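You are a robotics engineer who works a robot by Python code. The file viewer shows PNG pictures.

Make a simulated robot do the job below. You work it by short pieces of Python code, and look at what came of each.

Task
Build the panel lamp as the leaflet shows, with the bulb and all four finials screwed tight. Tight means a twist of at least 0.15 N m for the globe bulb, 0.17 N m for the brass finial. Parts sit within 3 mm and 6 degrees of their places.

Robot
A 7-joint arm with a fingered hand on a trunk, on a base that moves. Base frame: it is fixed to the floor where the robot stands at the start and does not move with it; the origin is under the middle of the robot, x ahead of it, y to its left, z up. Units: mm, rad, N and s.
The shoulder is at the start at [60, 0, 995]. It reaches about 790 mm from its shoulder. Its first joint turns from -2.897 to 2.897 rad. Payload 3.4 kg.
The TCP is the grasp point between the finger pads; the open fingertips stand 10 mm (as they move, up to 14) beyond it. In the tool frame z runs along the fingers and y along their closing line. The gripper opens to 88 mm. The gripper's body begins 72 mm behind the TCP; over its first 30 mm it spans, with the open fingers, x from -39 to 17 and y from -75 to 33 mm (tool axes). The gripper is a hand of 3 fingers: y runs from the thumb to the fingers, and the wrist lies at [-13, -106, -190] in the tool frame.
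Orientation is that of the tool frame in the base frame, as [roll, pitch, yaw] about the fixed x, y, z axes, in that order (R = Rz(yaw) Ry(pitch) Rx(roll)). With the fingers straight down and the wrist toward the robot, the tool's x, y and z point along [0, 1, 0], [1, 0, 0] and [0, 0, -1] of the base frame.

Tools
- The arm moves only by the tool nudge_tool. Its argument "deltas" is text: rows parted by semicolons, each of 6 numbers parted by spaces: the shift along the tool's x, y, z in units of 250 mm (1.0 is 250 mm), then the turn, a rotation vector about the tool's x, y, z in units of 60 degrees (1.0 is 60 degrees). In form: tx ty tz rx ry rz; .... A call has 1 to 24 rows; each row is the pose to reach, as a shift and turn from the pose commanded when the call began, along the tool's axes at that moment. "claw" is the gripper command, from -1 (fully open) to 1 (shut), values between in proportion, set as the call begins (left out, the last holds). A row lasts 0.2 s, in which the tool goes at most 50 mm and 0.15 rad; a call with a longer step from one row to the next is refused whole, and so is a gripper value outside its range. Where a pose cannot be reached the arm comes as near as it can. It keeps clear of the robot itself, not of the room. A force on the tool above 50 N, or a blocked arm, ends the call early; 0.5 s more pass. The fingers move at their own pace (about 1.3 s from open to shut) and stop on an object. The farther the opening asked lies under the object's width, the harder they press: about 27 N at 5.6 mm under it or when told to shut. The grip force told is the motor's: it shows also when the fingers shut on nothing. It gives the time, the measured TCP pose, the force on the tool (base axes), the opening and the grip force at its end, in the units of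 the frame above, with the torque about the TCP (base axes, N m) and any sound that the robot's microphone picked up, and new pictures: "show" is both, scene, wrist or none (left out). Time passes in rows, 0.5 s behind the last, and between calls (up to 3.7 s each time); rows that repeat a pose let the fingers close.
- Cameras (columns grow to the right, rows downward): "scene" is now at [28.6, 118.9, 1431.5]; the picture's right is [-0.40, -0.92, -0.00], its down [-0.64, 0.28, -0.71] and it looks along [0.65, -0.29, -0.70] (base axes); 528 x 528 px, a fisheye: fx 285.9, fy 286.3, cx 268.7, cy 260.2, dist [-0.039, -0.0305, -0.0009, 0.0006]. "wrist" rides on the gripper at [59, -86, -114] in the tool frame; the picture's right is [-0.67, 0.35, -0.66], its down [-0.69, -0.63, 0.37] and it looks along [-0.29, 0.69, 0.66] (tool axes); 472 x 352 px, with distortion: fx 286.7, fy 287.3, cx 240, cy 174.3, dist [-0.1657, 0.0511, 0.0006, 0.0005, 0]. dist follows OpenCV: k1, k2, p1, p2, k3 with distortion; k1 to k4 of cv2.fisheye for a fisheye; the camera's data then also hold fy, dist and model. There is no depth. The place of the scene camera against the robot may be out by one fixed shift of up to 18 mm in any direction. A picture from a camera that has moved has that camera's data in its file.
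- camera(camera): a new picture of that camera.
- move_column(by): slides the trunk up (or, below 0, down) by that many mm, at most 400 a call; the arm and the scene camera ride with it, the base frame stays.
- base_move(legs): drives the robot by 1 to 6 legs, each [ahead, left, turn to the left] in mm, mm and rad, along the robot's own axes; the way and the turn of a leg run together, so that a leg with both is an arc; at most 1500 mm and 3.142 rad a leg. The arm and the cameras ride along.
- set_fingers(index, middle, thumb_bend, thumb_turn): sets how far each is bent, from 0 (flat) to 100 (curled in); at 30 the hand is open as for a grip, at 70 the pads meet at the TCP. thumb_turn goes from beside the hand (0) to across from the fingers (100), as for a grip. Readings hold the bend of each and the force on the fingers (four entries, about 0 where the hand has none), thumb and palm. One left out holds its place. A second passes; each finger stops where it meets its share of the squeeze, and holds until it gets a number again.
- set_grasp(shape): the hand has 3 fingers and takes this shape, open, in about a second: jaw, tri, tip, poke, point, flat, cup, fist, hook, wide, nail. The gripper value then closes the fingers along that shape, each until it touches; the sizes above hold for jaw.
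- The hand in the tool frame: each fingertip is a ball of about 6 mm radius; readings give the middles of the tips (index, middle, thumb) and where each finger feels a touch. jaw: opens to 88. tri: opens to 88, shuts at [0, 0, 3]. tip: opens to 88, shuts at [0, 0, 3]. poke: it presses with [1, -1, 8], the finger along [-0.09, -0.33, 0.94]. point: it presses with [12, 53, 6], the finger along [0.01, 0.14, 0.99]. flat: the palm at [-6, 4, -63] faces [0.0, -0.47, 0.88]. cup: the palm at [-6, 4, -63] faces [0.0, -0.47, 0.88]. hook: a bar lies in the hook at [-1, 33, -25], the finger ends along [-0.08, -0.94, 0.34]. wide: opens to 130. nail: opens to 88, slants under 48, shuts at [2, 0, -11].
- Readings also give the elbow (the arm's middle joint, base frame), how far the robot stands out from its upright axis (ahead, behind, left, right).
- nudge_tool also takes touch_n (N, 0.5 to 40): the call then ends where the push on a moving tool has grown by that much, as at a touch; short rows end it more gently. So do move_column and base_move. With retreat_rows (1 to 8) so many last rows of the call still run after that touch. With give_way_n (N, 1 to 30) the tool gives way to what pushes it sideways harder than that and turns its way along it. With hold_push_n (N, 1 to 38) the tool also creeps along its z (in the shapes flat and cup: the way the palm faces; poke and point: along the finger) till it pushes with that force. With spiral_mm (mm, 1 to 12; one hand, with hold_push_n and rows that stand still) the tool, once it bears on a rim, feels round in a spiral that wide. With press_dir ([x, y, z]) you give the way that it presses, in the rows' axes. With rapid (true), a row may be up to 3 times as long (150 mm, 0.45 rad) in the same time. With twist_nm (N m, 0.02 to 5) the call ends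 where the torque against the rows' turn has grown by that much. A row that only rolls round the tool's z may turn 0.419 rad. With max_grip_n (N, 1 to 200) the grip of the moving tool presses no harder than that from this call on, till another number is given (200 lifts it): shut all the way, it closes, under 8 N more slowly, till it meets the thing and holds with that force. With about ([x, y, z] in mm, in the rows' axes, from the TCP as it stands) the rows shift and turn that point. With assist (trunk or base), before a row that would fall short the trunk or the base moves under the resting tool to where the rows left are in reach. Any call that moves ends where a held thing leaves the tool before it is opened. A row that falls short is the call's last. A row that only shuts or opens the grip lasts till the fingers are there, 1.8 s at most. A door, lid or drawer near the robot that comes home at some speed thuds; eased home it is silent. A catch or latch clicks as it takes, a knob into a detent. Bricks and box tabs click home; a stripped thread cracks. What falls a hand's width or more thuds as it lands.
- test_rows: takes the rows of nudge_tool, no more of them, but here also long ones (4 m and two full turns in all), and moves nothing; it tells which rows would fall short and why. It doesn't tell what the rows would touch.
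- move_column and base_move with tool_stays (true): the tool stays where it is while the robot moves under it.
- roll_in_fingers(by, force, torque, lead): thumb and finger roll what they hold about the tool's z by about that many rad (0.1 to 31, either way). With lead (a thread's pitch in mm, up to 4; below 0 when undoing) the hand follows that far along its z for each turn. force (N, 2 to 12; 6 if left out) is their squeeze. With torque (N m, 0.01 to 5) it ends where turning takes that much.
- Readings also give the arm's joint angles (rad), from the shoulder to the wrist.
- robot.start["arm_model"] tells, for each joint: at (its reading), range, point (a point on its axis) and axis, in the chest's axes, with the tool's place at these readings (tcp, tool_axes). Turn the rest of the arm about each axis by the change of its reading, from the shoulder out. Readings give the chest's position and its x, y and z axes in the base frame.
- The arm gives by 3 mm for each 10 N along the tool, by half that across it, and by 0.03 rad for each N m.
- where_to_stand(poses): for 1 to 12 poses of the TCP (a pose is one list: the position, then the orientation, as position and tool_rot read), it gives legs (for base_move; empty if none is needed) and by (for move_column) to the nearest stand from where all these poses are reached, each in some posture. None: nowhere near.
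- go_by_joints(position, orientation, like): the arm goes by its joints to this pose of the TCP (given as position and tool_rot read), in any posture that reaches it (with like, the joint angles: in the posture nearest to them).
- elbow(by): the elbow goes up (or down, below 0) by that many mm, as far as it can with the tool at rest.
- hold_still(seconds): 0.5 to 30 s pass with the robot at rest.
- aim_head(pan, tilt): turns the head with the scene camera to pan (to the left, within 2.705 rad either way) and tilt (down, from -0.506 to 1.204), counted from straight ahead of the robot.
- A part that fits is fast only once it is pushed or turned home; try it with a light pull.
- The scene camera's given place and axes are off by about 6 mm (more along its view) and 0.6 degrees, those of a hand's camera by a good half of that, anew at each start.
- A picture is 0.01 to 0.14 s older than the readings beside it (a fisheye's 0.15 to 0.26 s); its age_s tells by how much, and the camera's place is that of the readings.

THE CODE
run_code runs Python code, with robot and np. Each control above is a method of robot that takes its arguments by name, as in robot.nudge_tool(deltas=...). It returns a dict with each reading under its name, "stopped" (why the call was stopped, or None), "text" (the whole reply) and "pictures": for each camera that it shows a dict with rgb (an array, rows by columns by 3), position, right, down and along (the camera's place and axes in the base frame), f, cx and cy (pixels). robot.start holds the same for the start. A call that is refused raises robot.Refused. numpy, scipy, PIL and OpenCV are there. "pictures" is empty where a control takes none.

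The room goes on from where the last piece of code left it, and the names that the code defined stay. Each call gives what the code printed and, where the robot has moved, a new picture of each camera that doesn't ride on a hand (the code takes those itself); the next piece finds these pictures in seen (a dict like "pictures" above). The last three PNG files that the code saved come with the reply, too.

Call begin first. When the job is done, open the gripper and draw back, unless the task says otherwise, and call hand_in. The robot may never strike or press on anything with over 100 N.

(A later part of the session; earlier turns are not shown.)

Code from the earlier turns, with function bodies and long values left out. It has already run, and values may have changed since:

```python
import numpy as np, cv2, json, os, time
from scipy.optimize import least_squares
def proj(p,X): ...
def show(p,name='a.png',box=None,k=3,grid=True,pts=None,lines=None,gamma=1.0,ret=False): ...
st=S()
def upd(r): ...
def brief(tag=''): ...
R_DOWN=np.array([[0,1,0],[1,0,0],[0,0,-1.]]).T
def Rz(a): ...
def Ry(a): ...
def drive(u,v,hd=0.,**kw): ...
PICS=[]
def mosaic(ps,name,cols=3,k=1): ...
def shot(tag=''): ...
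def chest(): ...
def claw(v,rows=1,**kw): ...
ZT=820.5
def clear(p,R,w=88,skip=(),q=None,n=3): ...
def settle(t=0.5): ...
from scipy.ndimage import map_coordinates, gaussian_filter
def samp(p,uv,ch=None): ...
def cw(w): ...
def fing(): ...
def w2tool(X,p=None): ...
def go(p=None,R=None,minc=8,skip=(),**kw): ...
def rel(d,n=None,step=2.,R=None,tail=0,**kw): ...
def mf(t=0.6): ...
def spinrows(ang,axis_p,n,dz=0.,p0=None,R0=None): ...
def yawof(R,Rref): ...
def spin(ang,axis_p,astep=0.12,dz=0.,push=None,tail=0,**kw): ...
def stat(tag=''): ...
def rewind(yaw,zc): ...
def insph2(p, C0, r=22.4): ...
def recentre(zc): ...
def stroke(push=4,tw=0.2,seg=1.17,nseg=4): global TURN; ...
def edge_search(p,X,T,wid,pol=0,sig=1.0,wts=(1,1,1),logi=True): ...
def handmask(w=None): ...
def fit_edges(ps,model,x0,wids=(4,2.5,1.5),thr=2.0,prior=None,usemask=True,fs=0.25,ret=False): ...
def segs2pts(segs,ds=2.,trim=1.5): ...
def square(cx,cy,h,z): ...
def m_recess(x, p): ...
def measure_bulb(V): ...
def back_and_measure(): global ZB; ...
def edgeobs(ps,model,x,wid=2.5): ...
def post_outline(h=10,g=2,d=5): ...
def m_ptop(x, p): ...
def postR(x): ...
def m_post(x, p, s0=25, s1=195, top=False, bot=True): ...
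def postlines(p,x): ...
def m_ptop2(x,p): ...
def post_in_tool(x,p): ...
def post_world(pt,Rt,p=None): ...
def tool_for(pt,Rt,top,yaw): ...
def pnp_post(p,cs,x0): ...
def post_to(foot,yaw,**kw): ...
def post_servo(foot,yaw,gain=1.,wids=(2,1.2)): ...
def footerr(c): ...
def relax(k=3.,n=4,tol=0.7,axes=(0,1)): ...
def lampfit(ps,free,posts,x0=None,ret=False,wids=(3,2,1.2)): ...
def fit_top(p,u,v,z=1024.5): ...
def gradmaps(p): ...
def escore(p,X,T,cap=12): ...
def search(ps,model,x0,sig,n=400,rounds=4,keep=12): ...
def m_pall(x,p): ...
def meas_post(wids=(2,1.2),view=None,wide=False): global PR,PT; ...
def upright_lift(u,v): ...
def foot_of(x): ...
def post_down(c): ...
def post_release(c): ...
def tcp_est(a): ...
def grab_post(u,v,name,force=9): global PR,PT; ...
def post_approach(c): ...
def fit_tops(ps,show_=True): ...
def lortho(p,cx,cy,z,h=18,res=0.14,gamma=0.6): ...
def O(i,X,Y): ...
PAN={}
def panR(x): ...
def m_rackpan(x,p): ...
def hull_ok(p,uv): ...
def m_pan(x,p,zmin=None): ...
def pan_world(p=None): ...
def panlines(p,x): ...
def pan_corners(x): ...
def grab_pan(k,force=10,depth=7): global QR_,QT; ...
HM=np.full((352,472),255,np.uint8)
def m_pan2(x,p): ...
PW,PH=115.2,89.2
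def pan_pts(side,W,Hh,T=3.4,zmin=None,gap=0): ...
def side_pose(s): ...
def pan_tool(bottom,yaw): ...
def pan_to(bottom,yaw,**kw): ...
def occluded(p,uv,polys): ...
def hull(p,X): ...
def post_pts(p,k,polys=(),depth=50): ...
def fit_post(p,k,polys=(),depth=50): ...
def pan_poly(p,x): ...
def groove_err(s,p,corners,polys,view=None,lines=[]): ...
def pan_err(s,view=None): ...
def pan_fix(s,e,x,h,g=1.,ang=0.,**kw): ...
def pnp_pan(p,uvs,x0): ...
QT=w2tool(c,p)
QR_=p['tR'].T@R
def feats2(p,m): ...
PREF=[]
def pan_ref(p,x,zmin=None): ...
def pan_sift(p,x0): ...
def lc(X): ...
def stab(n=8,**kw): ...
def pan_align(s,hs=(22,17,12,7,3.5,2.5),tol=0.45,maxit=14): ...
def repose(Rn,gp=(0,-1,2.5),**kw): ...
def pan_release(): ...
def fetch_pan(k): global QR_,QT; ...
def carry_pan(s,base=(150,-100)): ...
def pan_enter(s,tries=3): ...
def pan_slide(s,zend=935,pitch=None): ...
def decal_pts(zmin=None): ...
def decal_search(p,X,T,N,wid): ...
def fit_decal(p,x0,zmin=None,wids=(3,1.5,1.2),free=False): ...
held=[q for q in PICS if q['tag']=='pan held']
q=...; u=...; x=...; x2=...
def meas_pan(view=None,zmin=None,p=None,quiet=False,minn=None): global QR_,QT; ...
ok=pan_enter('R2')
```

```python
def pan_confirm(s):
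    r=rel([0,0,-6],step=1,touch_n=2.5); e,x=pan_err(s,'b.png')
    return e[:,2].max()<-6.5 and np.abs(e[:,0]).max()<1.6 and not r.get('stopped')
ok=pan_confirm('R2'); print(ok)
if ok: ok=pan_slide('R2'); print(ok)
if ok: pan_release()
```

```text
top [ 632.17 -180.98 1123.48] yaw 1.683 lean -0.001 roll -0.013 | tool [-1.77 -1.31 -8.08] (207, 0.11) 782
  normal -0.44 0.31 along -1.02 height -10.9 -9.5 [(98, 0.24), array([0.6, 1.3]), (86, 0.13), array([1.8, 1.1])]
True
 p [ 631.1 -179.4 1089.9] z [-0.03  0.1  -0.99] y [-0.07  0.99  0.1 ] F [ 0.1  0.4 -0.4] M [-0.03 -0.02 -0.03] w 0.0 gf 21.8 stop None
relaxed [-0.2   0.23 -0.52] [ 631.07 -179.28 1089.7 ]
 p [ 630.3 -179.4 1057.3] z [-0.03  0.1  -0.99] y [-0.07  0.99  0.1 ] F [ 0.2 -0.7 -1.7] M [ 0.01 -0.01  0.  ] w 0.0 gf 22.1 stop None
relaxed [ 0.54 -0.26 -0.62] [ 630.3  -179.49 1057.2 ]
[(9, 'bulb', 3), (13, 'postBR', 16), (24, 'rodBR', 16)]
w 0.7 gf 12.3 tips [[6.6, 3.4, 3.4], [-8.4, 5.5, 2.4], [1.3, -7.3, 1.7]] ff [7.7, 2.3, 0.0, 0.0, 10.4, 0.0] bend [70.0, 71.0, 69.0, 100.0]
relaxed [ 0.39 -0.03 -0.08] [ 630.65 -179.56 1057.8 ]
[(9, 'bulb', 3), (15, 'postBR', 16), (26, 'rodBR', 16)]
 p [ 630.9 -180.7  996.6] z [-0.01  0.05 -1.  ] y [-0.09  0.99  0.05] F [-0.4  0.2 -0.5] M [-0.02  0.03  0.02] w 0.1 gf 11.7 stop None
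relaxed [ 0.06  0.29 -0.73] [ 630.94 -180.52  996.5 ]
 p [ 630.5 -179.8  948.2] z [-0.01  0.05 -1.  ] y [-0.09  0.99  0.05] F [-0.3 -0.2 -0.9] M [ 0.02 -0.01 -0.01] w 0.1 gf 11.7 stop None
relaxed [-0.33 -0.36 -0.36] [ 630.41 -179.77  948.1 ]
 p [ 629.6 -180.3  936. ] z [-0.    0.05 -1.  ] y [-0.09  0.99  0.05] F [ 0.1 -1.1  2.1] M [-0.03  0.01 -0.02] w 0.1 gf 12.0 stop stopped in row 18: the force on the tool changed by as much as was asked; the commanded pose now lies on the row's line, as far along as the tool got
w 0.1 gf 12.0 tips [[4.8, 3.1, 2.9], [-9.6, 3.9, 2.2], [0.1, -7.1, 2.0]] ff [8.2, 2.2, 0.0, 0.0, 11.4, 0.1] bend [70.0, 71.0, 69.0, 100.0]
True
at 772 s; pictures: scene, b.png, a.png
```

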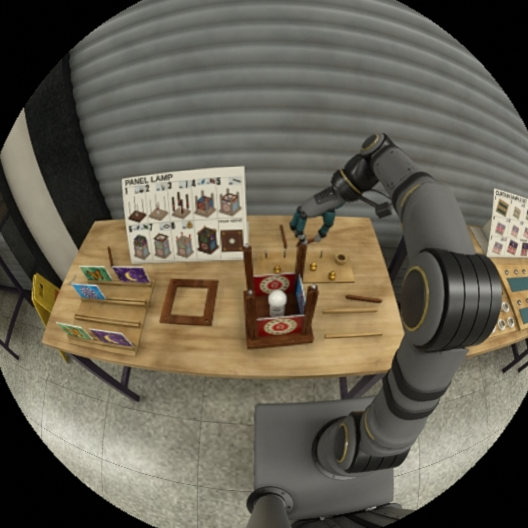

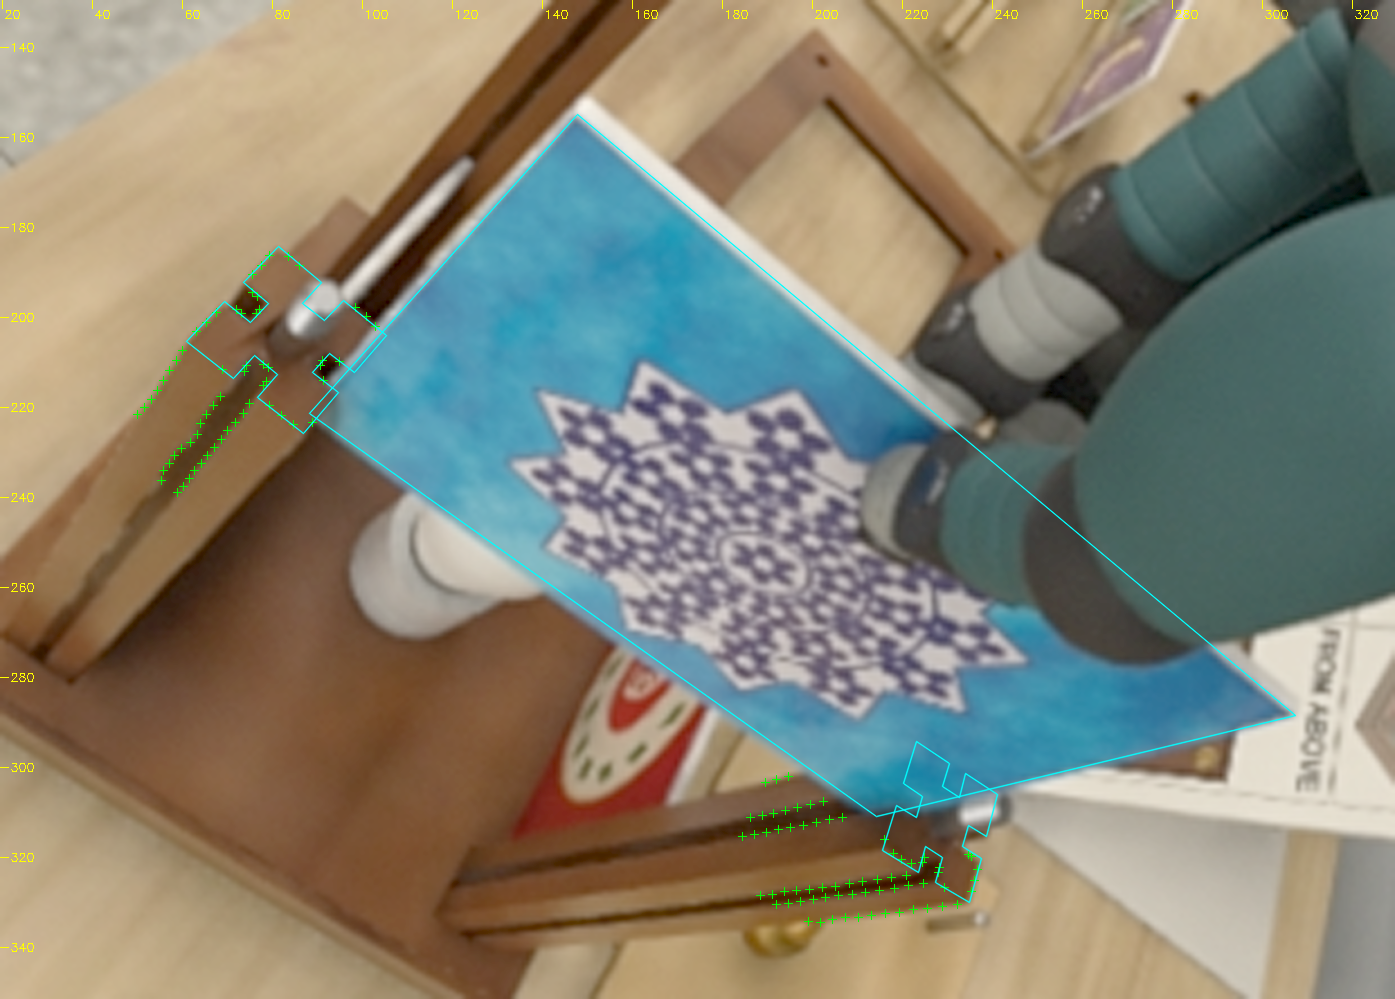

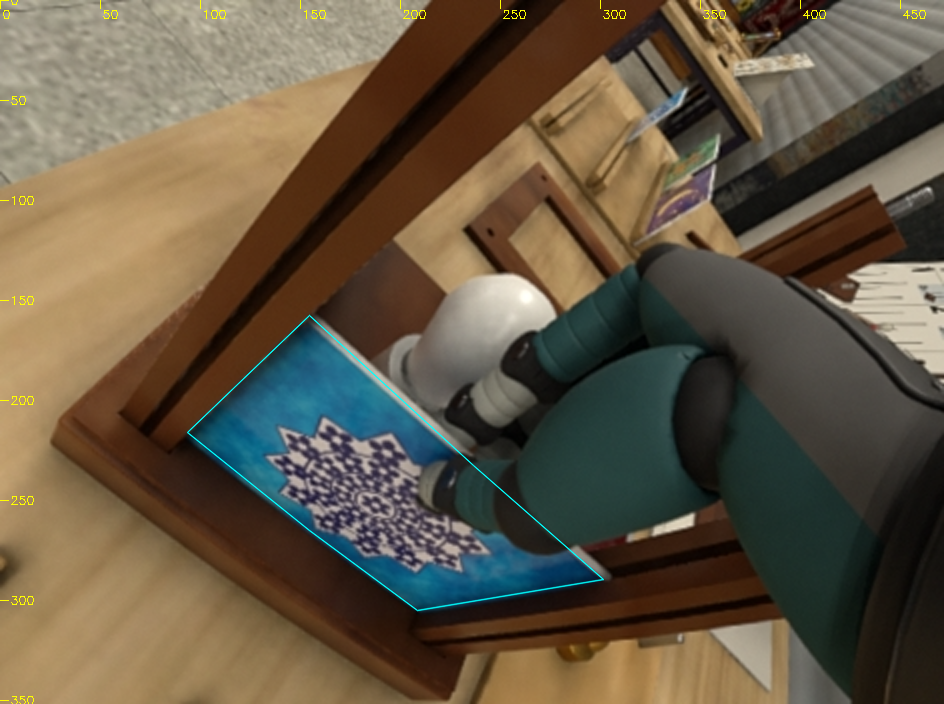

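```python
def trunk(z):
    d=z-chest()[0][2]
    if abs(d)>8:
        r=upd(robot.move_column(by=float(d),tool_stays=True))
        if r.get('stopped'): print('trunk',r['stopped'])
def fetch_pan(k):
    global QT,QR_
    go([580,st.p[1],1130],R_DOWN,quiet=True); trunk(1000)
    drive(100 if k[1] in '01' else (150 if k[1]=='2' else 190),PAN[k][1]-30)
    claw(cw(24)); PREF.clear()
    go([PAN[k][0],PAN[k][1],1000],R_DOWN,quiet=True)
    p,x=grab_pan(k,force=22)
    r=rel([0,0,24],step=3,touch_n=5)
    if r.get('stopped'): brief(); raise RuntimeError('stuck in the rack')
    rel([0,0,96],step=12); fing(); meas_pan(view='a.png')
fetch_pan('b2')
upd(robot.move_column(by=100))
carry_pan('L2',(180,30))
ok=pan_enter('L2'); print(ok)
```

```text
base [145.51 459.35   0.03] None
w 0.1 gf 22.1 tips [[5.0, 3.0, 4.8], [-9.6, 3.9, 2.4], [0.4, -6.3, 2.1]] ff [15.9, 5.2, 0.1, 0.0, 20.8, 0.1] bend [70.0, 71.0, 70.0, 100.0]
 p [655.2 491.9 910.7] z [ 0.   -0.01 -1.  ] y [ 1.   -0.01  0.  ] F [-0.2  0.1  0.5] M [ 0.01 -0.05 -0.07] w 0.1 gf 22.1 stop None
top [654.03 491.74 918.38] yaw -0.001 lean 0.019 roll -0.011 | tool [-0.23 -1.12 -7.68] (113, 0.04) 0
w 0.1 gf 21.8 tips [[5.0, 3.0, 4.8], [-9.1, 5.4, 2.4], [-1.1, -6.1, 2.2]] ff [14.5, 6.8, 0.1, 0.0, 21.1, 0.0] bend [70.0, 71.0, 70.0, 100.0]
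top [ 653.56  491.95 1039.38] yaw 0.086 lean 0.054 roll 0.002 | tool [-0.37 -0.59 -8.78] (213, 0.08) 145
top [ 599.94  471.31 1179.24] yaw -0.002 lean 0.011 roll 0.007 | tool [-0.37 -0.95 -7.4 ] (212, 0.08) 190
base [179.1   35.47  -0.01] None
top [ 617.81  -53.57 1182.11] yaw -1.497 lean 0.010 roll -0.008 | tool [-0.3   0.05 -8.13] (210, 0.11) 407
[ 1.04  0.14  1.23  1.71 -0.85  1.52  1.8 ]
top [ 616.03  -52.79 1162.51] yaw -1.457 lean 0.001 roll -0.001 | tool [-0.31  0.04 -8.23] (214, 0.12) 705
  normal 0.02 0.26 along -0.41 height 28.7 28.9 [(115, 0.16), array([-0.7, -0.2]), (137, 0.19), array([-0.2, -0. ])]
top [ 616.88  -53.09 1155.91] yaw -1.458 lean 0.001 roll -0.000 | tool [-1.19  0.35 -8.31] (213, 0.15) 911
  normal -0.12 0.11 along 0.72 height 22.2 22.2 [(108, 0.16), array([-0.7, -0.7]), (132, 0.2), array([-0.5, -0.6])]
top [ 616.22  -53.1  1150.7 ] yaw -1.459 lean 0.001 roll 0.000 | tool [ 0.34 -0.11 -8.23] (213, 0.12) 943
  normal -0.21 -0.05 along -0.18 height 17.0 17.0 [(105, 0.15), array([-0.4, -0.8]), (124, 0.18), array([-0.3, -0.7])]
top [ 616.73  -53.71 1144.14] yaw -1.464 lean 0.002 roll -0.006 | tool [-0.36  0.78 -7.7 ] (212, 0.13) 635
  normal 0.86 0.44 along -0.63 height 10.1 10.8 [(106, 0.13), array([-0.3, -0.6]), (119, 0.16), array([ 0.3, -0.5])]
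top [ 617.02  -52.54 1140.66] yaw -1.478 lean 0.003 roll -0.012 | tool [-0.84  0.26 -7.97] (208, 0.15) 624
  normal 0.70 -1.23 along -0.56 height 6.3 7.7 [(102, 0.16), array([-0.2, -0.2]), (107, 0.15), array([-0.2, -0.2])]
top [ 616.14  -52.69 1135.94] yaw -1.468 lean 0.002 roll -0.004 | tool [-0.83 -0.64 -7.02] (212, 0.11) 795
  normal 0.48 -0.15 along -0.58 height 2.0 2.4 [(95, 0.14), array([-0.8, -0. ]), (102, 0.15), array([0.1, 0.1])]
top [ 617.72  -51.92 1136.58] yaw -1.456 lean 0.001 roll -0.002 | tool [-0.33 -0.64 -7.86] (212, 0.11) 881
  normal -0.60 0.16 along -0.03 height 2.8 3.0 [(87, 0.14), array([0.4, 0.3]), (101, 0.15), array([1.3, 0.4])]
top [ 617.12  -52.64 1136.4 ] yaw -1.424 lean 0.002 roll 0.006 | tool [-0.64 -0.38 -7.96] (212, 0.1) 667
  normal -2.40 1.95 along 0.60 height 3.1 2.3 [(92, 0.16), array([ 0. , -0.3]), (110, 0.18), array([ 0.7, -0.2])]
top [ 616.65  -51.97 1137.5 ] yaw -1.452 lean 0.001 roll 0.006 | tool [-0.54 -0.47 -7.07] (212, 0.16) 792
  normal -0.87 0.08 along 0.58 height 4.2 3.5 [(86, 0.13), array([-0.2,  0.1]), (102, 0.13), array([0. , 0.1])]
top [ 615.65  -52.54 1134.46] yaw -1.470 lean -0.002 roll -0.003 | tool [ 0.08 -0.06 -7.88] (212, 0.14) 633
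  normal 1.28 0.34 along -1.12 height 0.6 0.9 [(100, 0.15), array([-1. ,  0.4]), (97, 0.12), array([0.4, 0.6])]
top [ 617.07  -51.38 1137.95] yaw -1.461 lean -0.004 roll -0.002 | tool [-0.11  0.4  -7.35] (213, 0.16) 823
  normal -0.46 -0.36 along 0.03 height 4.2 4.4 [(89, 0.14), array([0. , 0.2]), (102, 0.12), array([0.4, 0.3])]
top [ 616.52  -51.85 1138.19] yaw -1.466 lean -0.011 roll -0.003 | tool [-0.64 -0.24 -7.34] (212, 0.16) 692
  normal -0.27 -0.83 along 0.37 height 4.3 4.7 [(92, 0.15), array([-0.5, -1.1]), (103, 0.11), array([-0.9, -1. ])]
top [ 615.93  -51.42 1135.61] yaw -1.477 lean -0.014 roll -0.016 | tool [-0.72 -1.08 -7.44] (209, 0.18) 665
  normal 1.59 -0.06 along -1.59 height 1.0 2.9 [(102, 0.12), array([-0.8,  0.3]), (101, 0.13), array([-0.4,  0.6])]
top [ 615.99  -52.23 1136.14] yaw -1.465 lean -0.006 roll -0.006 | tool [-1.49 -1.63 -7.61] (215, 0.13) 816
  normal 0.65 0.30 along -1.21 height 2.1 2.8 [(102, 0.12), array([-0.5,  0.1]), (102, 0.13), array([0.3, 0.3])]
top [ 617.44  -51.55 1137.14] yaw -1.466 lean -0.005 roll -0.007 | tool [-1.49 -1.02 -8.17] (213, 0.11) 888
  normal -0.05 -0.48 along 0.72 height 3.0 3.8 [(94, 0.18), array([-0.7, -0.1]), (102, 0.12), array([-0.4,  0.1])]
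 p [ 617.5  -53.8 1120.8] z [ 0.03 -0.07 -1.  ] y [ 0.05 -1.    0.07] F [-0.5  0.4 -0.5] M [0.02 0.02 0.  ] w 0.1 gf 22.0 stop None
top [ 617.32  -52.12 1128.29] yaw -1.462 lean -0.007 roll -0.005 | tool [ 0.04 -1.1  -7.58] (213, 0.13) 864
  normal -0.11 -0.14 along 0.71 height -5.7 -5.1 [(82, 0.17), array([-0.6, -0.7]), (94, 0.13), array([-0.4, -0.5])]
True
at 819 s; pictures: scene, a.png
```

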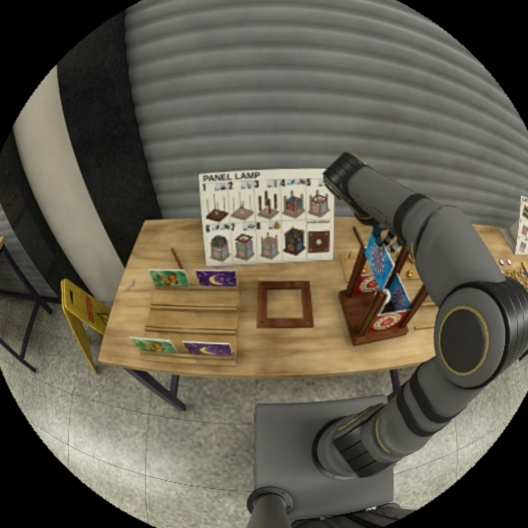

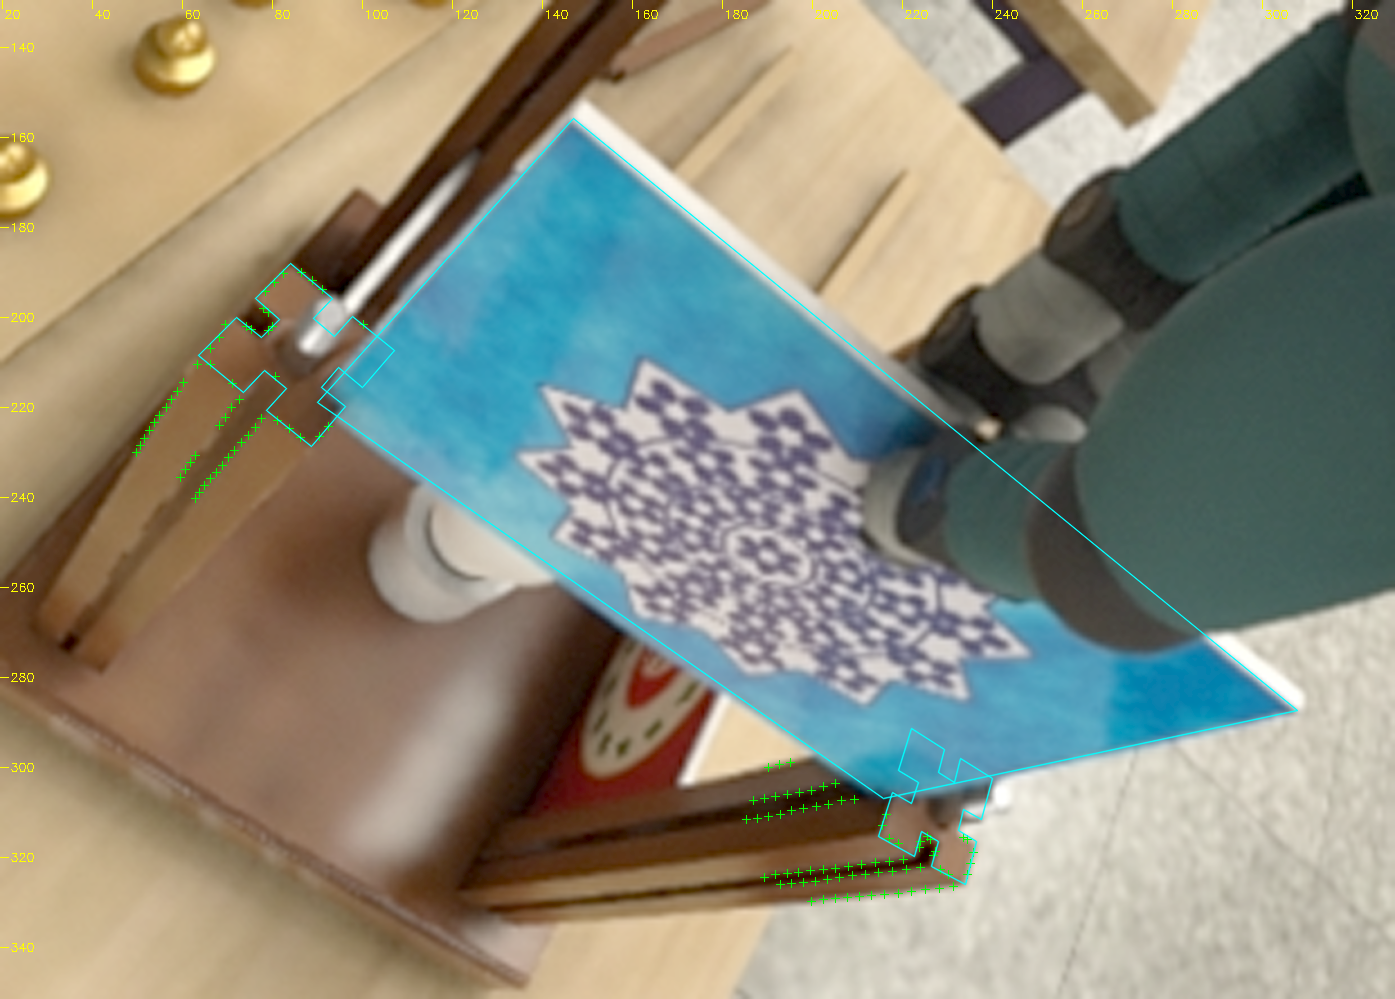

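```python
ok=pan_confirm('L2'); print(ok)
if ok: ok=pan_slide('L2'); print(ok)
if ok:
    pan_release()
    go([640,-120,1120],Rz(0.1)@Ry(0.55)@R_DOWN,quiet=True); settle(); a=shot('lamp low'); show(a,'b.png',k=2.5,gamma=0.7)
```

```text
top [ 617.34  -51.87 1122.53] yaw -1.462 lean -0.007 roll -0.004 | tool [-0.93 -1.49 -8.08] (211, 0.1) 889
  normal -0.01 0.10 along 0.58 height -11.4 -10.9 [(84, 0.22), array([-0.6, -0.3]), (89, 0.12), array([ 0.1, -0.1])]
True
 p [ 619.7  -53.5 1088.9] z [ 0.03 -0.07 -1.  ] y [ 0.06 -1.    0.07] F [ 0.1 -0.4 -0.9] M [-0.01  0.02 -0.04] w 0.1 gf 22.0 stop None
relaxed [-0.63 -0.21 -0.34] [ 619.68  -53.41 1088.8 ]
 p [ 619.3  -52.9 1056.3] z [ 0.03 -0.07 -1.  ] y [ 0.06 -1.    0.07] F [-0.3 -0.8 -0.3] M [-0.04 -0.01 -0.05] w 0.1 gf 21.7 stop None
relaxed [-0.31 -0.23 -0.22] [ 619.27  -52.93 1056.2 ]
[(12, 'bulb', 4), (14, 'postFL', 16), (25, 'rodFL', 16)]
 p [619.2 -52.  996.6] z [ 0.03 -0.07 -1.  ] y [ 0.06 -1.    0.07] F [-0.5  0.2 -0.7] M [-0.02 -0.03 -0.03] w 0.1 gf 22.2 stop None
relaxed [ 0.25 -0.42  0.03] [619.11 -52.02 996.3 ]
 p [618.2 -53.  947.3] z [ 0.03 -0.07 -1.  ] y [ 0.06 -1.    0.07] F [-0.  -0.4 -1. ] M [-0.02  0.   -0.05] w 0.1 gf 21.8 stop None
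relaxed [-0.25 -0.58  0.12] [618.23 -53.04 947.2 ]
 p [617.9 -52.1 933.9] z [ 0.03 -0.07 -1.  ] y [ 0.06 -1.    0.07] F [ 1.1 -1.4  1.1] M [-0.02 -0.02 -0.05] w 0.1 gf 22.4 stop stopped in row 18: the force on the tool changed by as much as was asked; the commanded pose now lies on the row's line, as far along as the tool got
w 0.1 gf 22.4 tips [[4.3, 3.4, 4.3], [-8.8, 4.4, 3.4], [-0.9, -5.8, 2.4]] ff [18.1, 4.4, 0.1, 0.0, 21.8, 0.1] bend [70.0, 70.0, 71.0, 100.0]
True
at 849 s; pictures: scene, a.png, b.png
```

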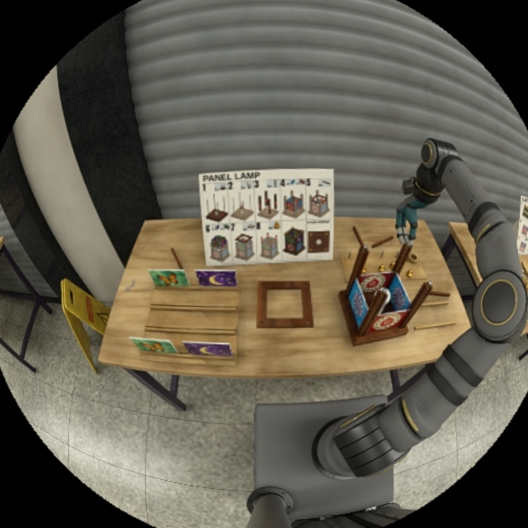

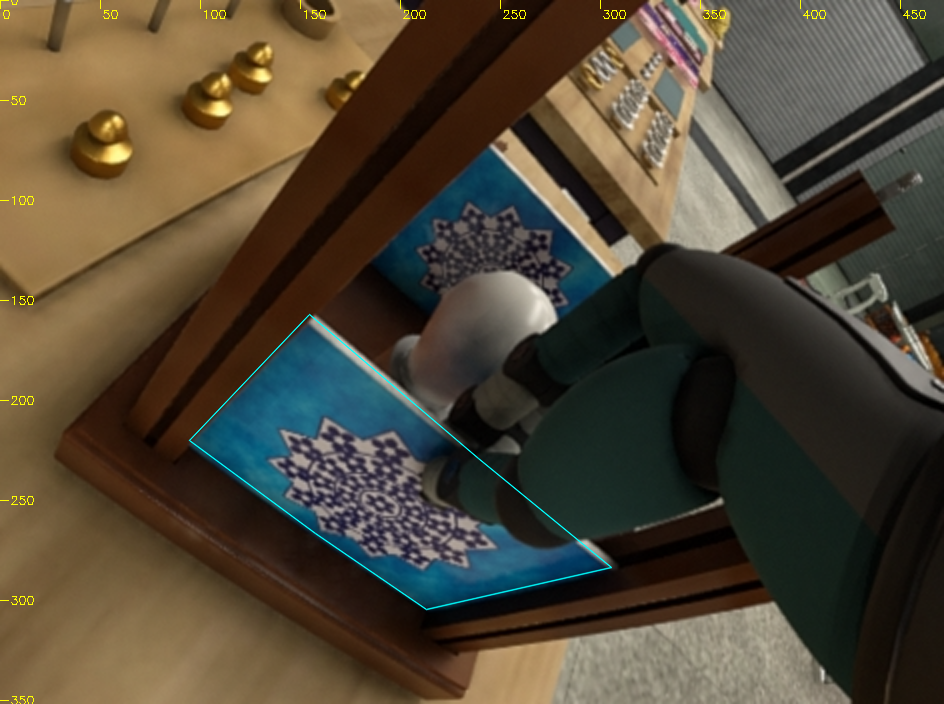

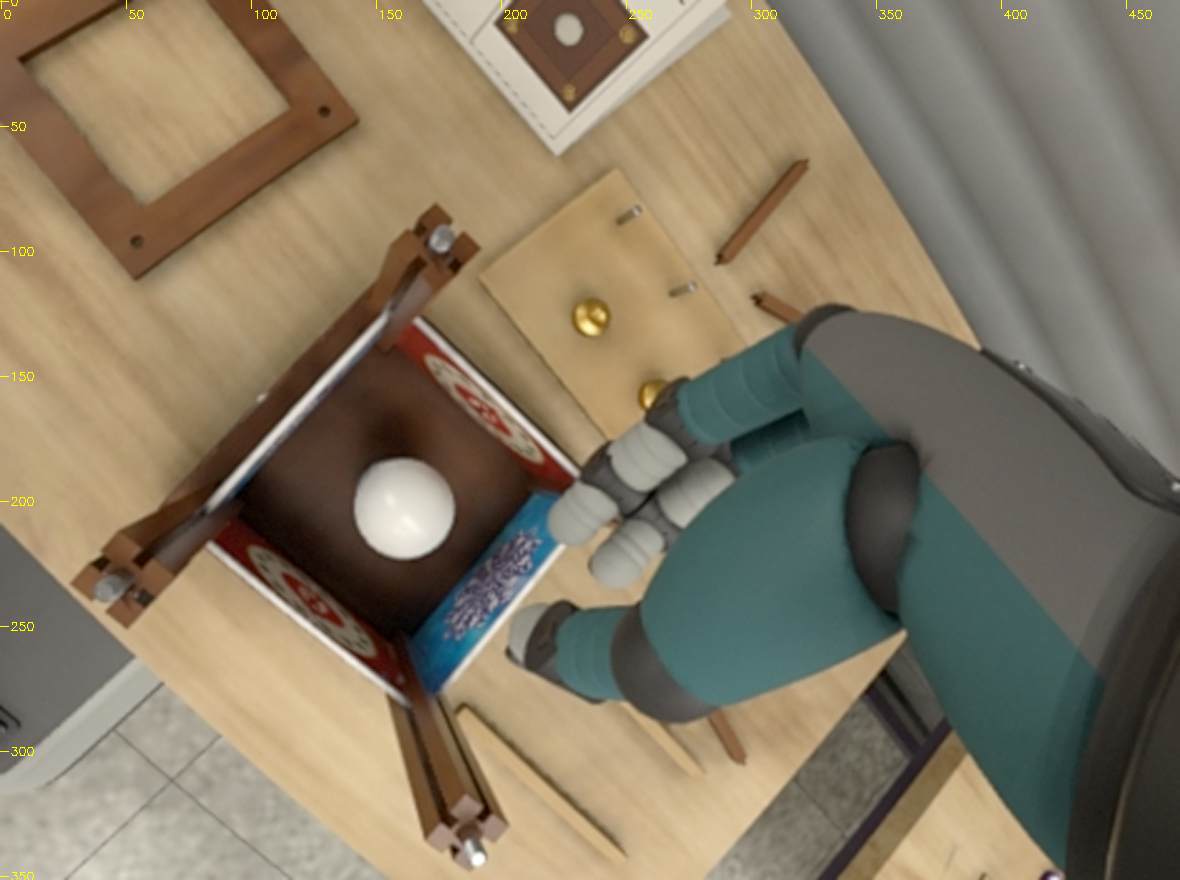

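```python
go([620,-150,1130],R_DOWN,quiet=True); trunk(1000)
drive(170,-330)
claw(cw(30))
RA=[]
go([670,-400,1100],R_DOWN,quiet=True)
for P,y,pit in (([670,-400,900],-0.18,0),([690,-400,890],0.5,0.35),([660,-370,900],-0.9,0.1)):
    go(P,Rz(y)@Ry(pit)@R_DOWN,quiet=True); settle(); RA.append(shot('railA')); print(st.q,clear(st.p,st.R,30,q=st.q))
ims=[]
for p in RA:
    c=proj(p,[685,-382,826])[0]; ims.append(show(p,box=(c[0]-95,c[1]-85,c[0]+95,c[1]+85),k=4,ret=True,gamma=0.6))
mosaic(ims,'a.png',cols=2)
```

```text
base [ 169.82 -338.66   -0.  ] None
goto err 4.0 0.008 p [ 672.8 -397.1  900.5] z [ 0.01  0.   -1.  ] y [ 0.98 -0.18  0.01] F [-0.3  0.5 -0.4] M [0.02 0.01 0.01] w 29.1 gf 0.0 stop None
[ 1.05  0.26  0.96  2.08 -0.73  0.33  0.63] [(94, 'postFR', 29), (105, 'rodFR', 29), (146, 'postBR', 29)]
[ 1.    0.82  1.15  1.56 -0.69  0.99 -0.26] [(151, 'postFR', 29), (162, 'rodFR', 29), (170, 'postBR', 9)]
[ 0.58  0.3   0.73  1.94 -0.91  0.87  1.57] [(62, 'postBR', 29), (72, 'rodBR', 29), (77, 'postFR', 27)]
at 866 s; pictures: scene, a.png
```

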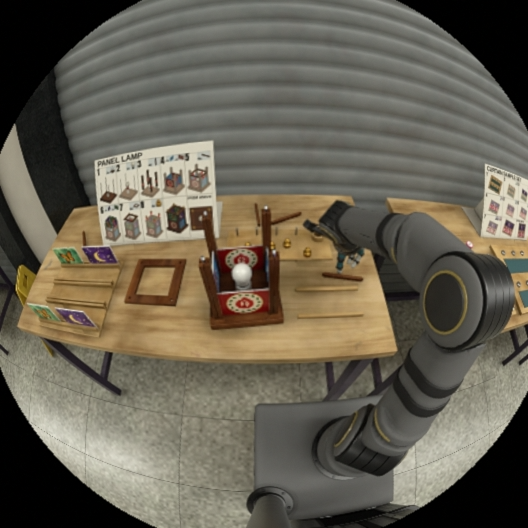

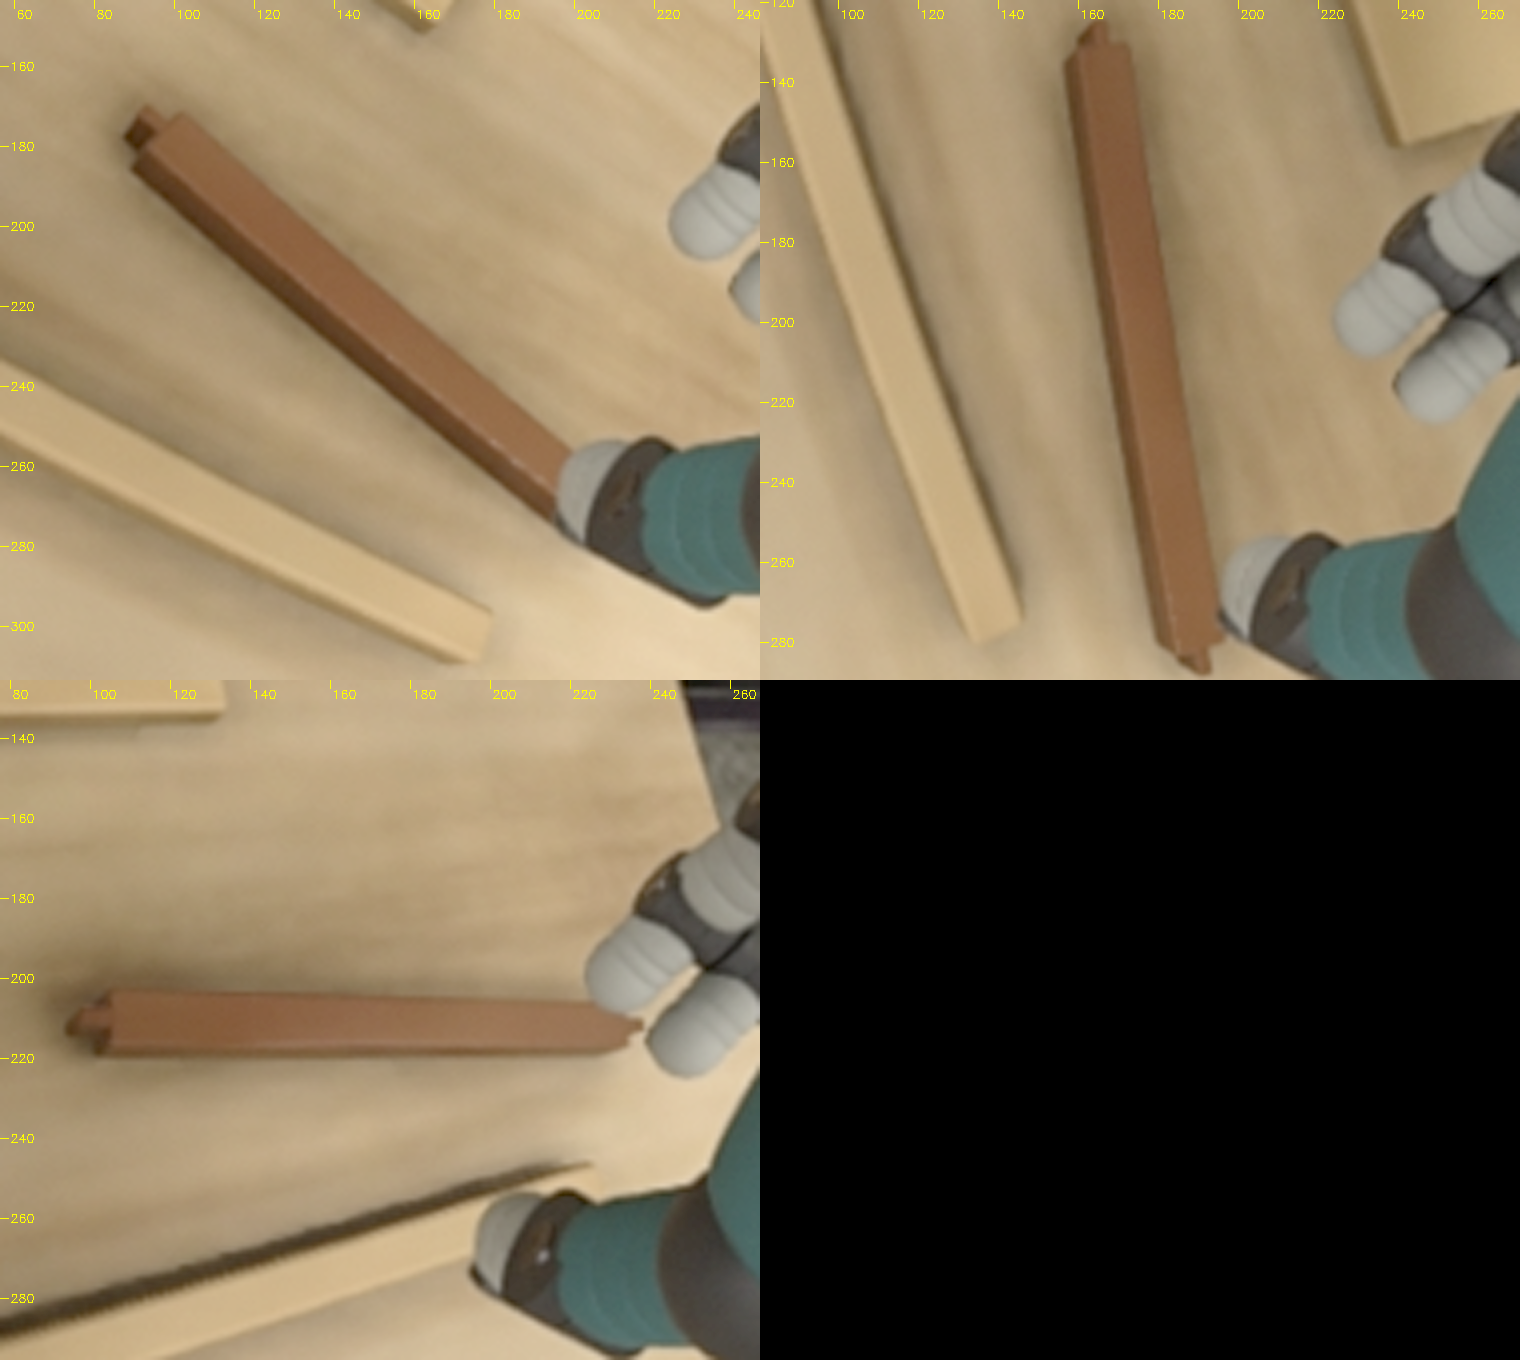

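```python
def ray_box(o,P,lo,hi):
    d=P-o; d=np.where(np.abs(d)<1e-9,1e-9,d); t0=(lo-o)/d; t1=(hi-o)/d
    tn=np.minimum(t0,t1).max(1); tf=np.maximum(t0,t1).min(1); return (tn<tf)&(tn<1)&(tf>0)
RD=np.array([108.,117.,10.,10.,3.])   # body length, total length, width, height, tongue
def rail_unit():
    # points as linear functions of the dims: X = A @ dims ; origin: middle of the top face; x across, y along
    lb,lt,w,h,t=np.eye(5); z=np.zeros(5); out=[]
    def seg(a,b,n,wt=1):
        a=np.array(a);b=np.array(b); T=(b-a)@RD; T=T/np.linalg.norm(T)
        for s in (np.linspace(0.025,0.975,n) if n>5 else np.linspace(0.27,0.73,n)):
            for k in range(wt): out.append((a+(b-a)*s,T))
    for sx in (-1,1):
        for zz in (z,-h): seg((sx*w/2,-lb/2,zz),(sx*w/2,lb/2,zz),40)
        for sy in (-1,1):
            seg((sx*w/2,sy*lb/2,z),(sx*w/2,sy*lb/2,-h),3); seg((sx*t/2,sy*lt/2,z),(sx*t/2,sy*lt/2,-h),3)
            for zz in (z,-h):
                seg((sx*w/2,sy*lb/2,zz),(sx*t/2,sy*lb/2,zz),2,2); seg((sx*t/2,sy*lb/2,zz),(sx*t/2,sy*lt/2,zz),2,2)
    for sy in (-1,1):
        for zz in (z,-h): seg((-t/2,sy*lt/2,zz),(t/2,sy*lt/2,zz),2,2)
    return np.array([a for a,b in out]),np.array([b for a,b in out])
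RA_,RT_=rail_unit()
def rail_vis(p,x):
    c,R=panR(x); o=R.T@(p['position']-c); X=RA_@RD; e=0.15; lb,lt,w,h,t=RD
    hid=ray_box(o,X,np.array([-w/2+e,-lb/2+e,-h+e]),np.array([w/2-e,lb/2-e,-e]))|ray_box(o,X,np.array([-t/2+e,-lt/2+e,-h+e]),np.array([t/2-e,lt/2-e,-e]))
    return ~hid
def rail_model(ps,x0,dims=False):
    V={id(p):rail_vis(p,x0) for p in ps}
    def mod(x,p):
        c,R=panR(x); v=V[id(p)]; return (RA_[v]@(x[6:] if dims else RD))@R.T+c,RT_[v]@R.T
    return mod
def raillines(p,x):
    c,R=panR(x); lb,lt,w,h,t=RD
    o=[(w/2,-lb/2),(w/2,lb/2),(t/2,lb/2),(t/2,lt/2),(-t/2,lt/2),(-t/2,lb/2),(-w/2,lb/2),(-w/2,0),(-w/2,-lb/2),(-t/2,-lb/2),(-t/2,-lt/2),(t/2,-lt/2),(t/2,-lb/2),(w/2,-lb/2)]
    o.insert(1,(w/2,0))
    return [proj(p,np.array([(a,b,0) for a,b in o])@R.T+c)]
def rail_on_table(ps,u,v,yaw,sig=(4,4,0.06)):
    full=lambda y:np.r_[y[0],y[1],ZT+RD[3],y[2],0,0]
    m=rail_model(ps,full([u,v,yaw])); mod=lambda y,p:m(full(y),p)
    y,s=search(ps,mod,[u,v,yaw],sig,n=500); y,info=fit_edges(ps,mod,y,wids=(2,1.2)); return full(y),info
x,info=rail_on_table(RA,685,-382,-0.19); print(x,info)
np.set_printoptions(precision=3)
xx,info=fit_edges(RA,rail_model(RA,x,True),np.r_[x,RD],wids=(2.5,1.5,1.2)); print(xx,info)
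np.set_printoptions(precision=2)
ims=[]
for p in RA:
    c=proj(p,[685,-382,826])[0]; ims.append(show(p,box=(c[0]-95,c[1]-85,c[0]+95,c[1]+95),k=4,ret=True,gamma=0.6,pts=proj(p,rail_model(RA,x,True)(xx,p)[0])))
mosaic(ims,'a.png',cols=2)
```

```text
[ 684.52 -382.66  830.5    -0.18    0.      0.  ] (307, 0.18)
[ 683.218 -381.567  835.767   -0.19     0.018   -0.018  105.638  114.558    9.728    9.655    2.876] (417, 0.15)
at 866 s; pictures: a.png
```

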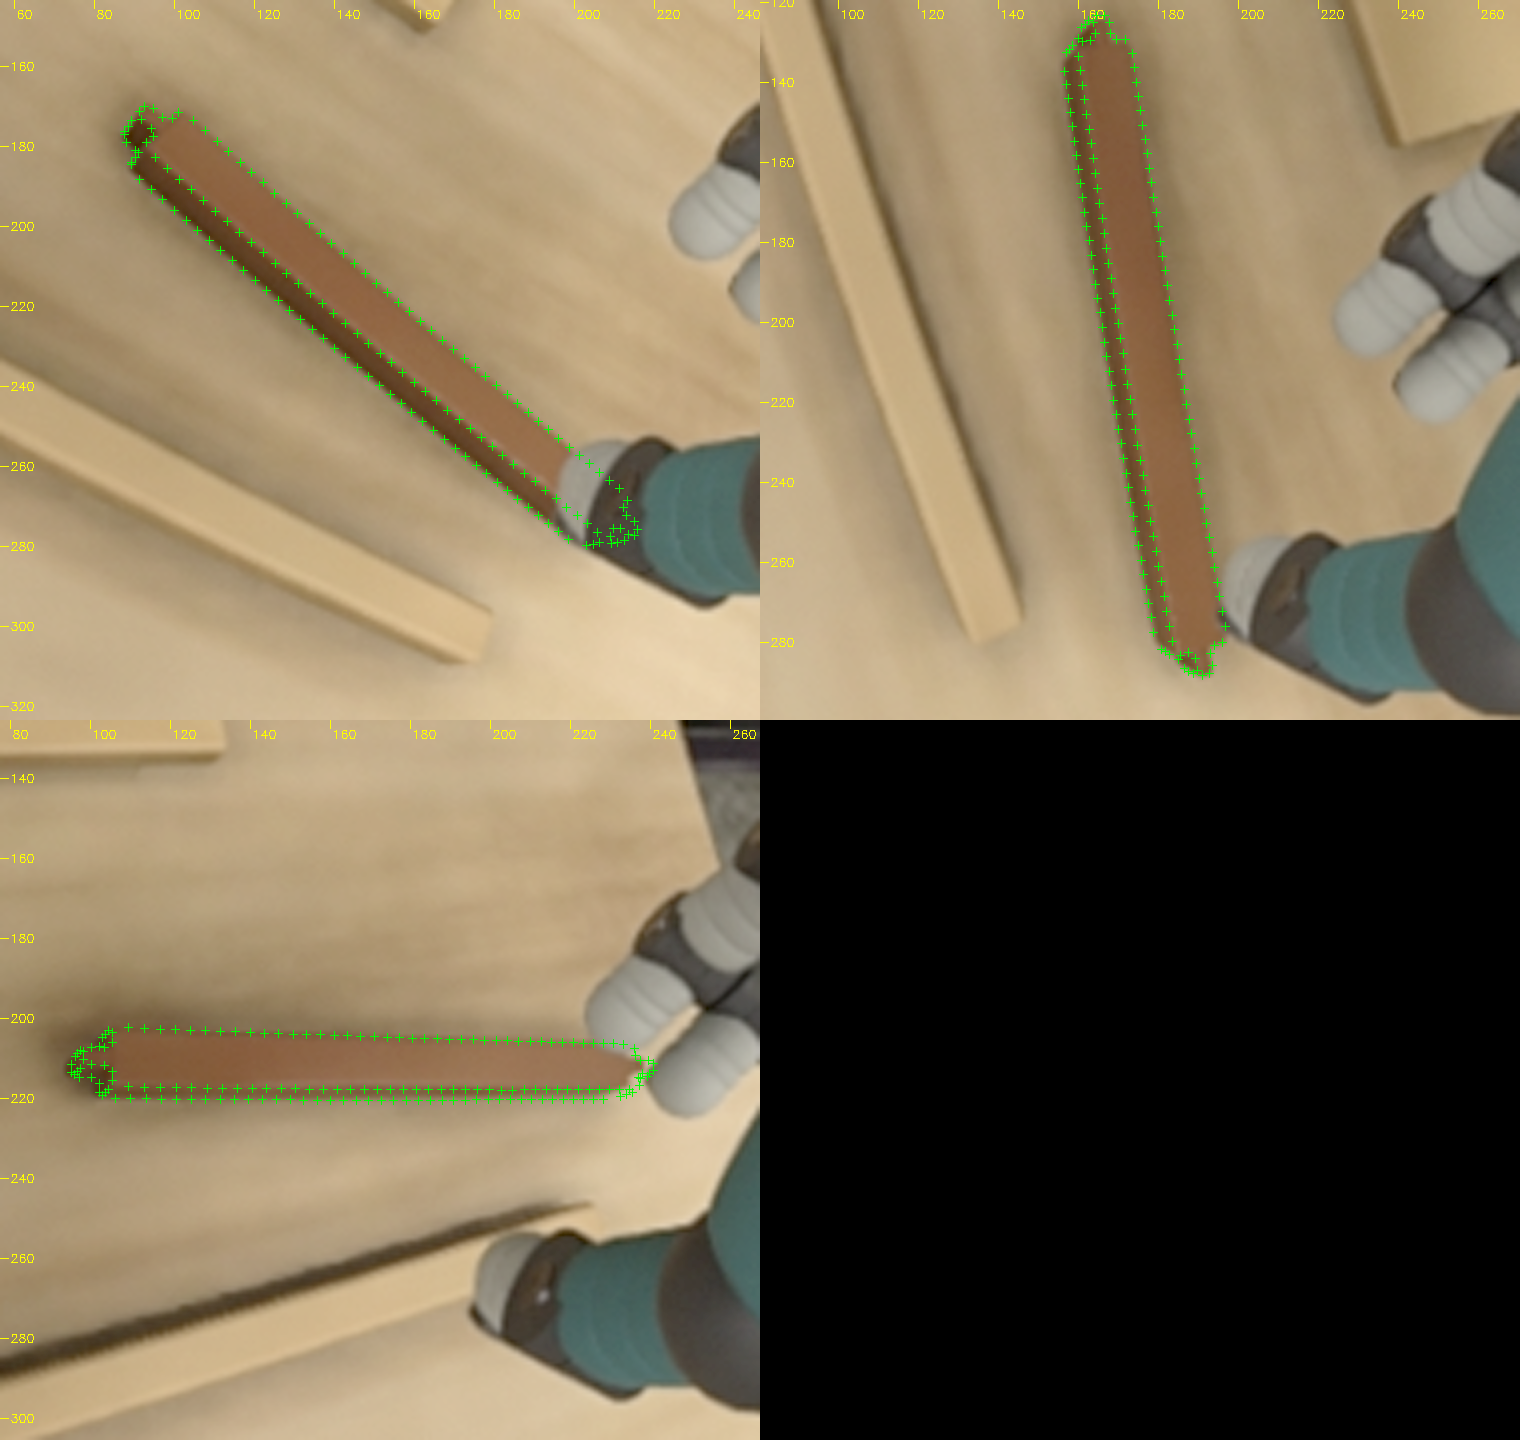

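```python
np.set_printoptions(precision=3)
HM0=HM.copy(); HM[:]=255; cv2.fillPoly(HM,[np.array([(222,190),(300,125),(330,115),(400,130),(472,185),(472,352),(415,352),(360,262),(270,290),(232,298),(196,278),(196,255),(245,240),(235,215)],np.int32)],0); HM_open=HM.copy()
for p in RA[1:]:
    m=rail_model([p],x,True); y,info=fit_edges([p],lambda y,p:m(np.r_[y[:2],830.5,y[2],0,0,y[3:]],p),np.r_[x[:2],x[3],RD],wids=(2.5,1.5,1.2),prior=[9,9,1,3,3,1,1,1]); print(y,info)
np.set_printoptions(precision=2)
def grab_rail(u,v,yaw,force=14,off=3.):
    global QT,QR_,HM
    R=Rz(yaw)@R_DOWN; P=lambda z:np.array([u,v,z])+R@[off,1.5,0]
    go(P(862),R,quiet=True); settle(); HM=HM_open; a=shot('rail'); x,info=rail_on_table([a],u,v,yaw,(2.5,2.5,0.04)); print(x,info)
    u,v,yaw=x[0],x[1],x[3]; R=Rz(yaw)@R_DOWN
    rel(P(838)-tcp_est(a),R=R,step=8,tail=1); r=rel([0,0,-12],step=0.7,touch_n=2.5); brief(); fing()
    if not r.get('stopped'): raise RuntimeError('no table')
    rel([0,0,0.6],tail=1)
    claw(1,rows=6,max_grip_n=force); fing(); brief(); HM=HM0
    QT,QR_=w2tool(x[:3]),st.R.T@Rz(yaw)
    return shot('rail held')
claw(cw(28))
go([690,-385,900],Rz(-0.18)@R_DOWN,quiet=True)
a=grab_rail(684.5,-382.7,-0.185)
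rel([0,0,12],step=2,tail=1); b=shot('rail held'); fing()
mosaic([show(p,box=(100,110,330,330),k=3.5,ret=True,gamma=0.6,lines=raillines(p,pan_world(p))) for p in (a,b)],'a.png',cols=2)
```

```text
[ 684.584 -382.621   -0.182  107.953  116.922    9.896   10.883    2.645] (177, 0.08)
[ 684.335 -383.472   -0.179  107.001  117.461   10.109   10.588    2.684] (124, 0.11)
[ 682.34 -378.03  830.5    -0.15    0.      0.  ] (27, 0.08)
 p [ 684.9 -375.2  830.6] z [ 0. -0. -1.] y [ 0.99 -0.15  0.  ] F [-0.2 -0.8  1.2] M [-0.02  0.02  0.  ] w 29.4 gf 0.2 stop stopped in row 16: the force on the tool changed by as much as was asked; the commanded pose now lies on the row's line, as far along as the tool got
w 29.4 gf 0.2 tips [[5.4, 19.3, 2.9], [-9.5, 19.8, 2.6], [0.6, -21.0, 3.2]] ff [0.0, 0.0, 0.0, 0.0, 1.2, 0.1] bend [57.0, 58.0, 57.0, 100.0]
w 0.0 gf 13.6 tips [[6.4, -0.9, 1.8], [-9.0, 2.7, 3.7], [-1.4, 0.1, 1.5]] ff [0.0, 0.0, 0.0, 0.0, 0.1, 0.0] bend [72.0, 71.0, 70.0, 100.0]
 p [ 685.5 -376.6  831.3] z [ 0. -0. -1.] y [ 0.99 -0.15  0.  ] F [ 0.3  0.4 -1.4] M [ 0.02 -0.    0.  ] w 0.0 gf 13.6 stop None
w 0.0 gf 14.8 tips [[4.5, -1.6, 2.4], [-9.9, 3.6, 3.9], [-3.0, 1.7, 0.9]] ff [0.0, 0.1, 0.1, 0.0, 0.1, 0.0] bend [71.0, 71.0, 70.0, 100.0]
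at 881 s; pictures: scene, a.png
```

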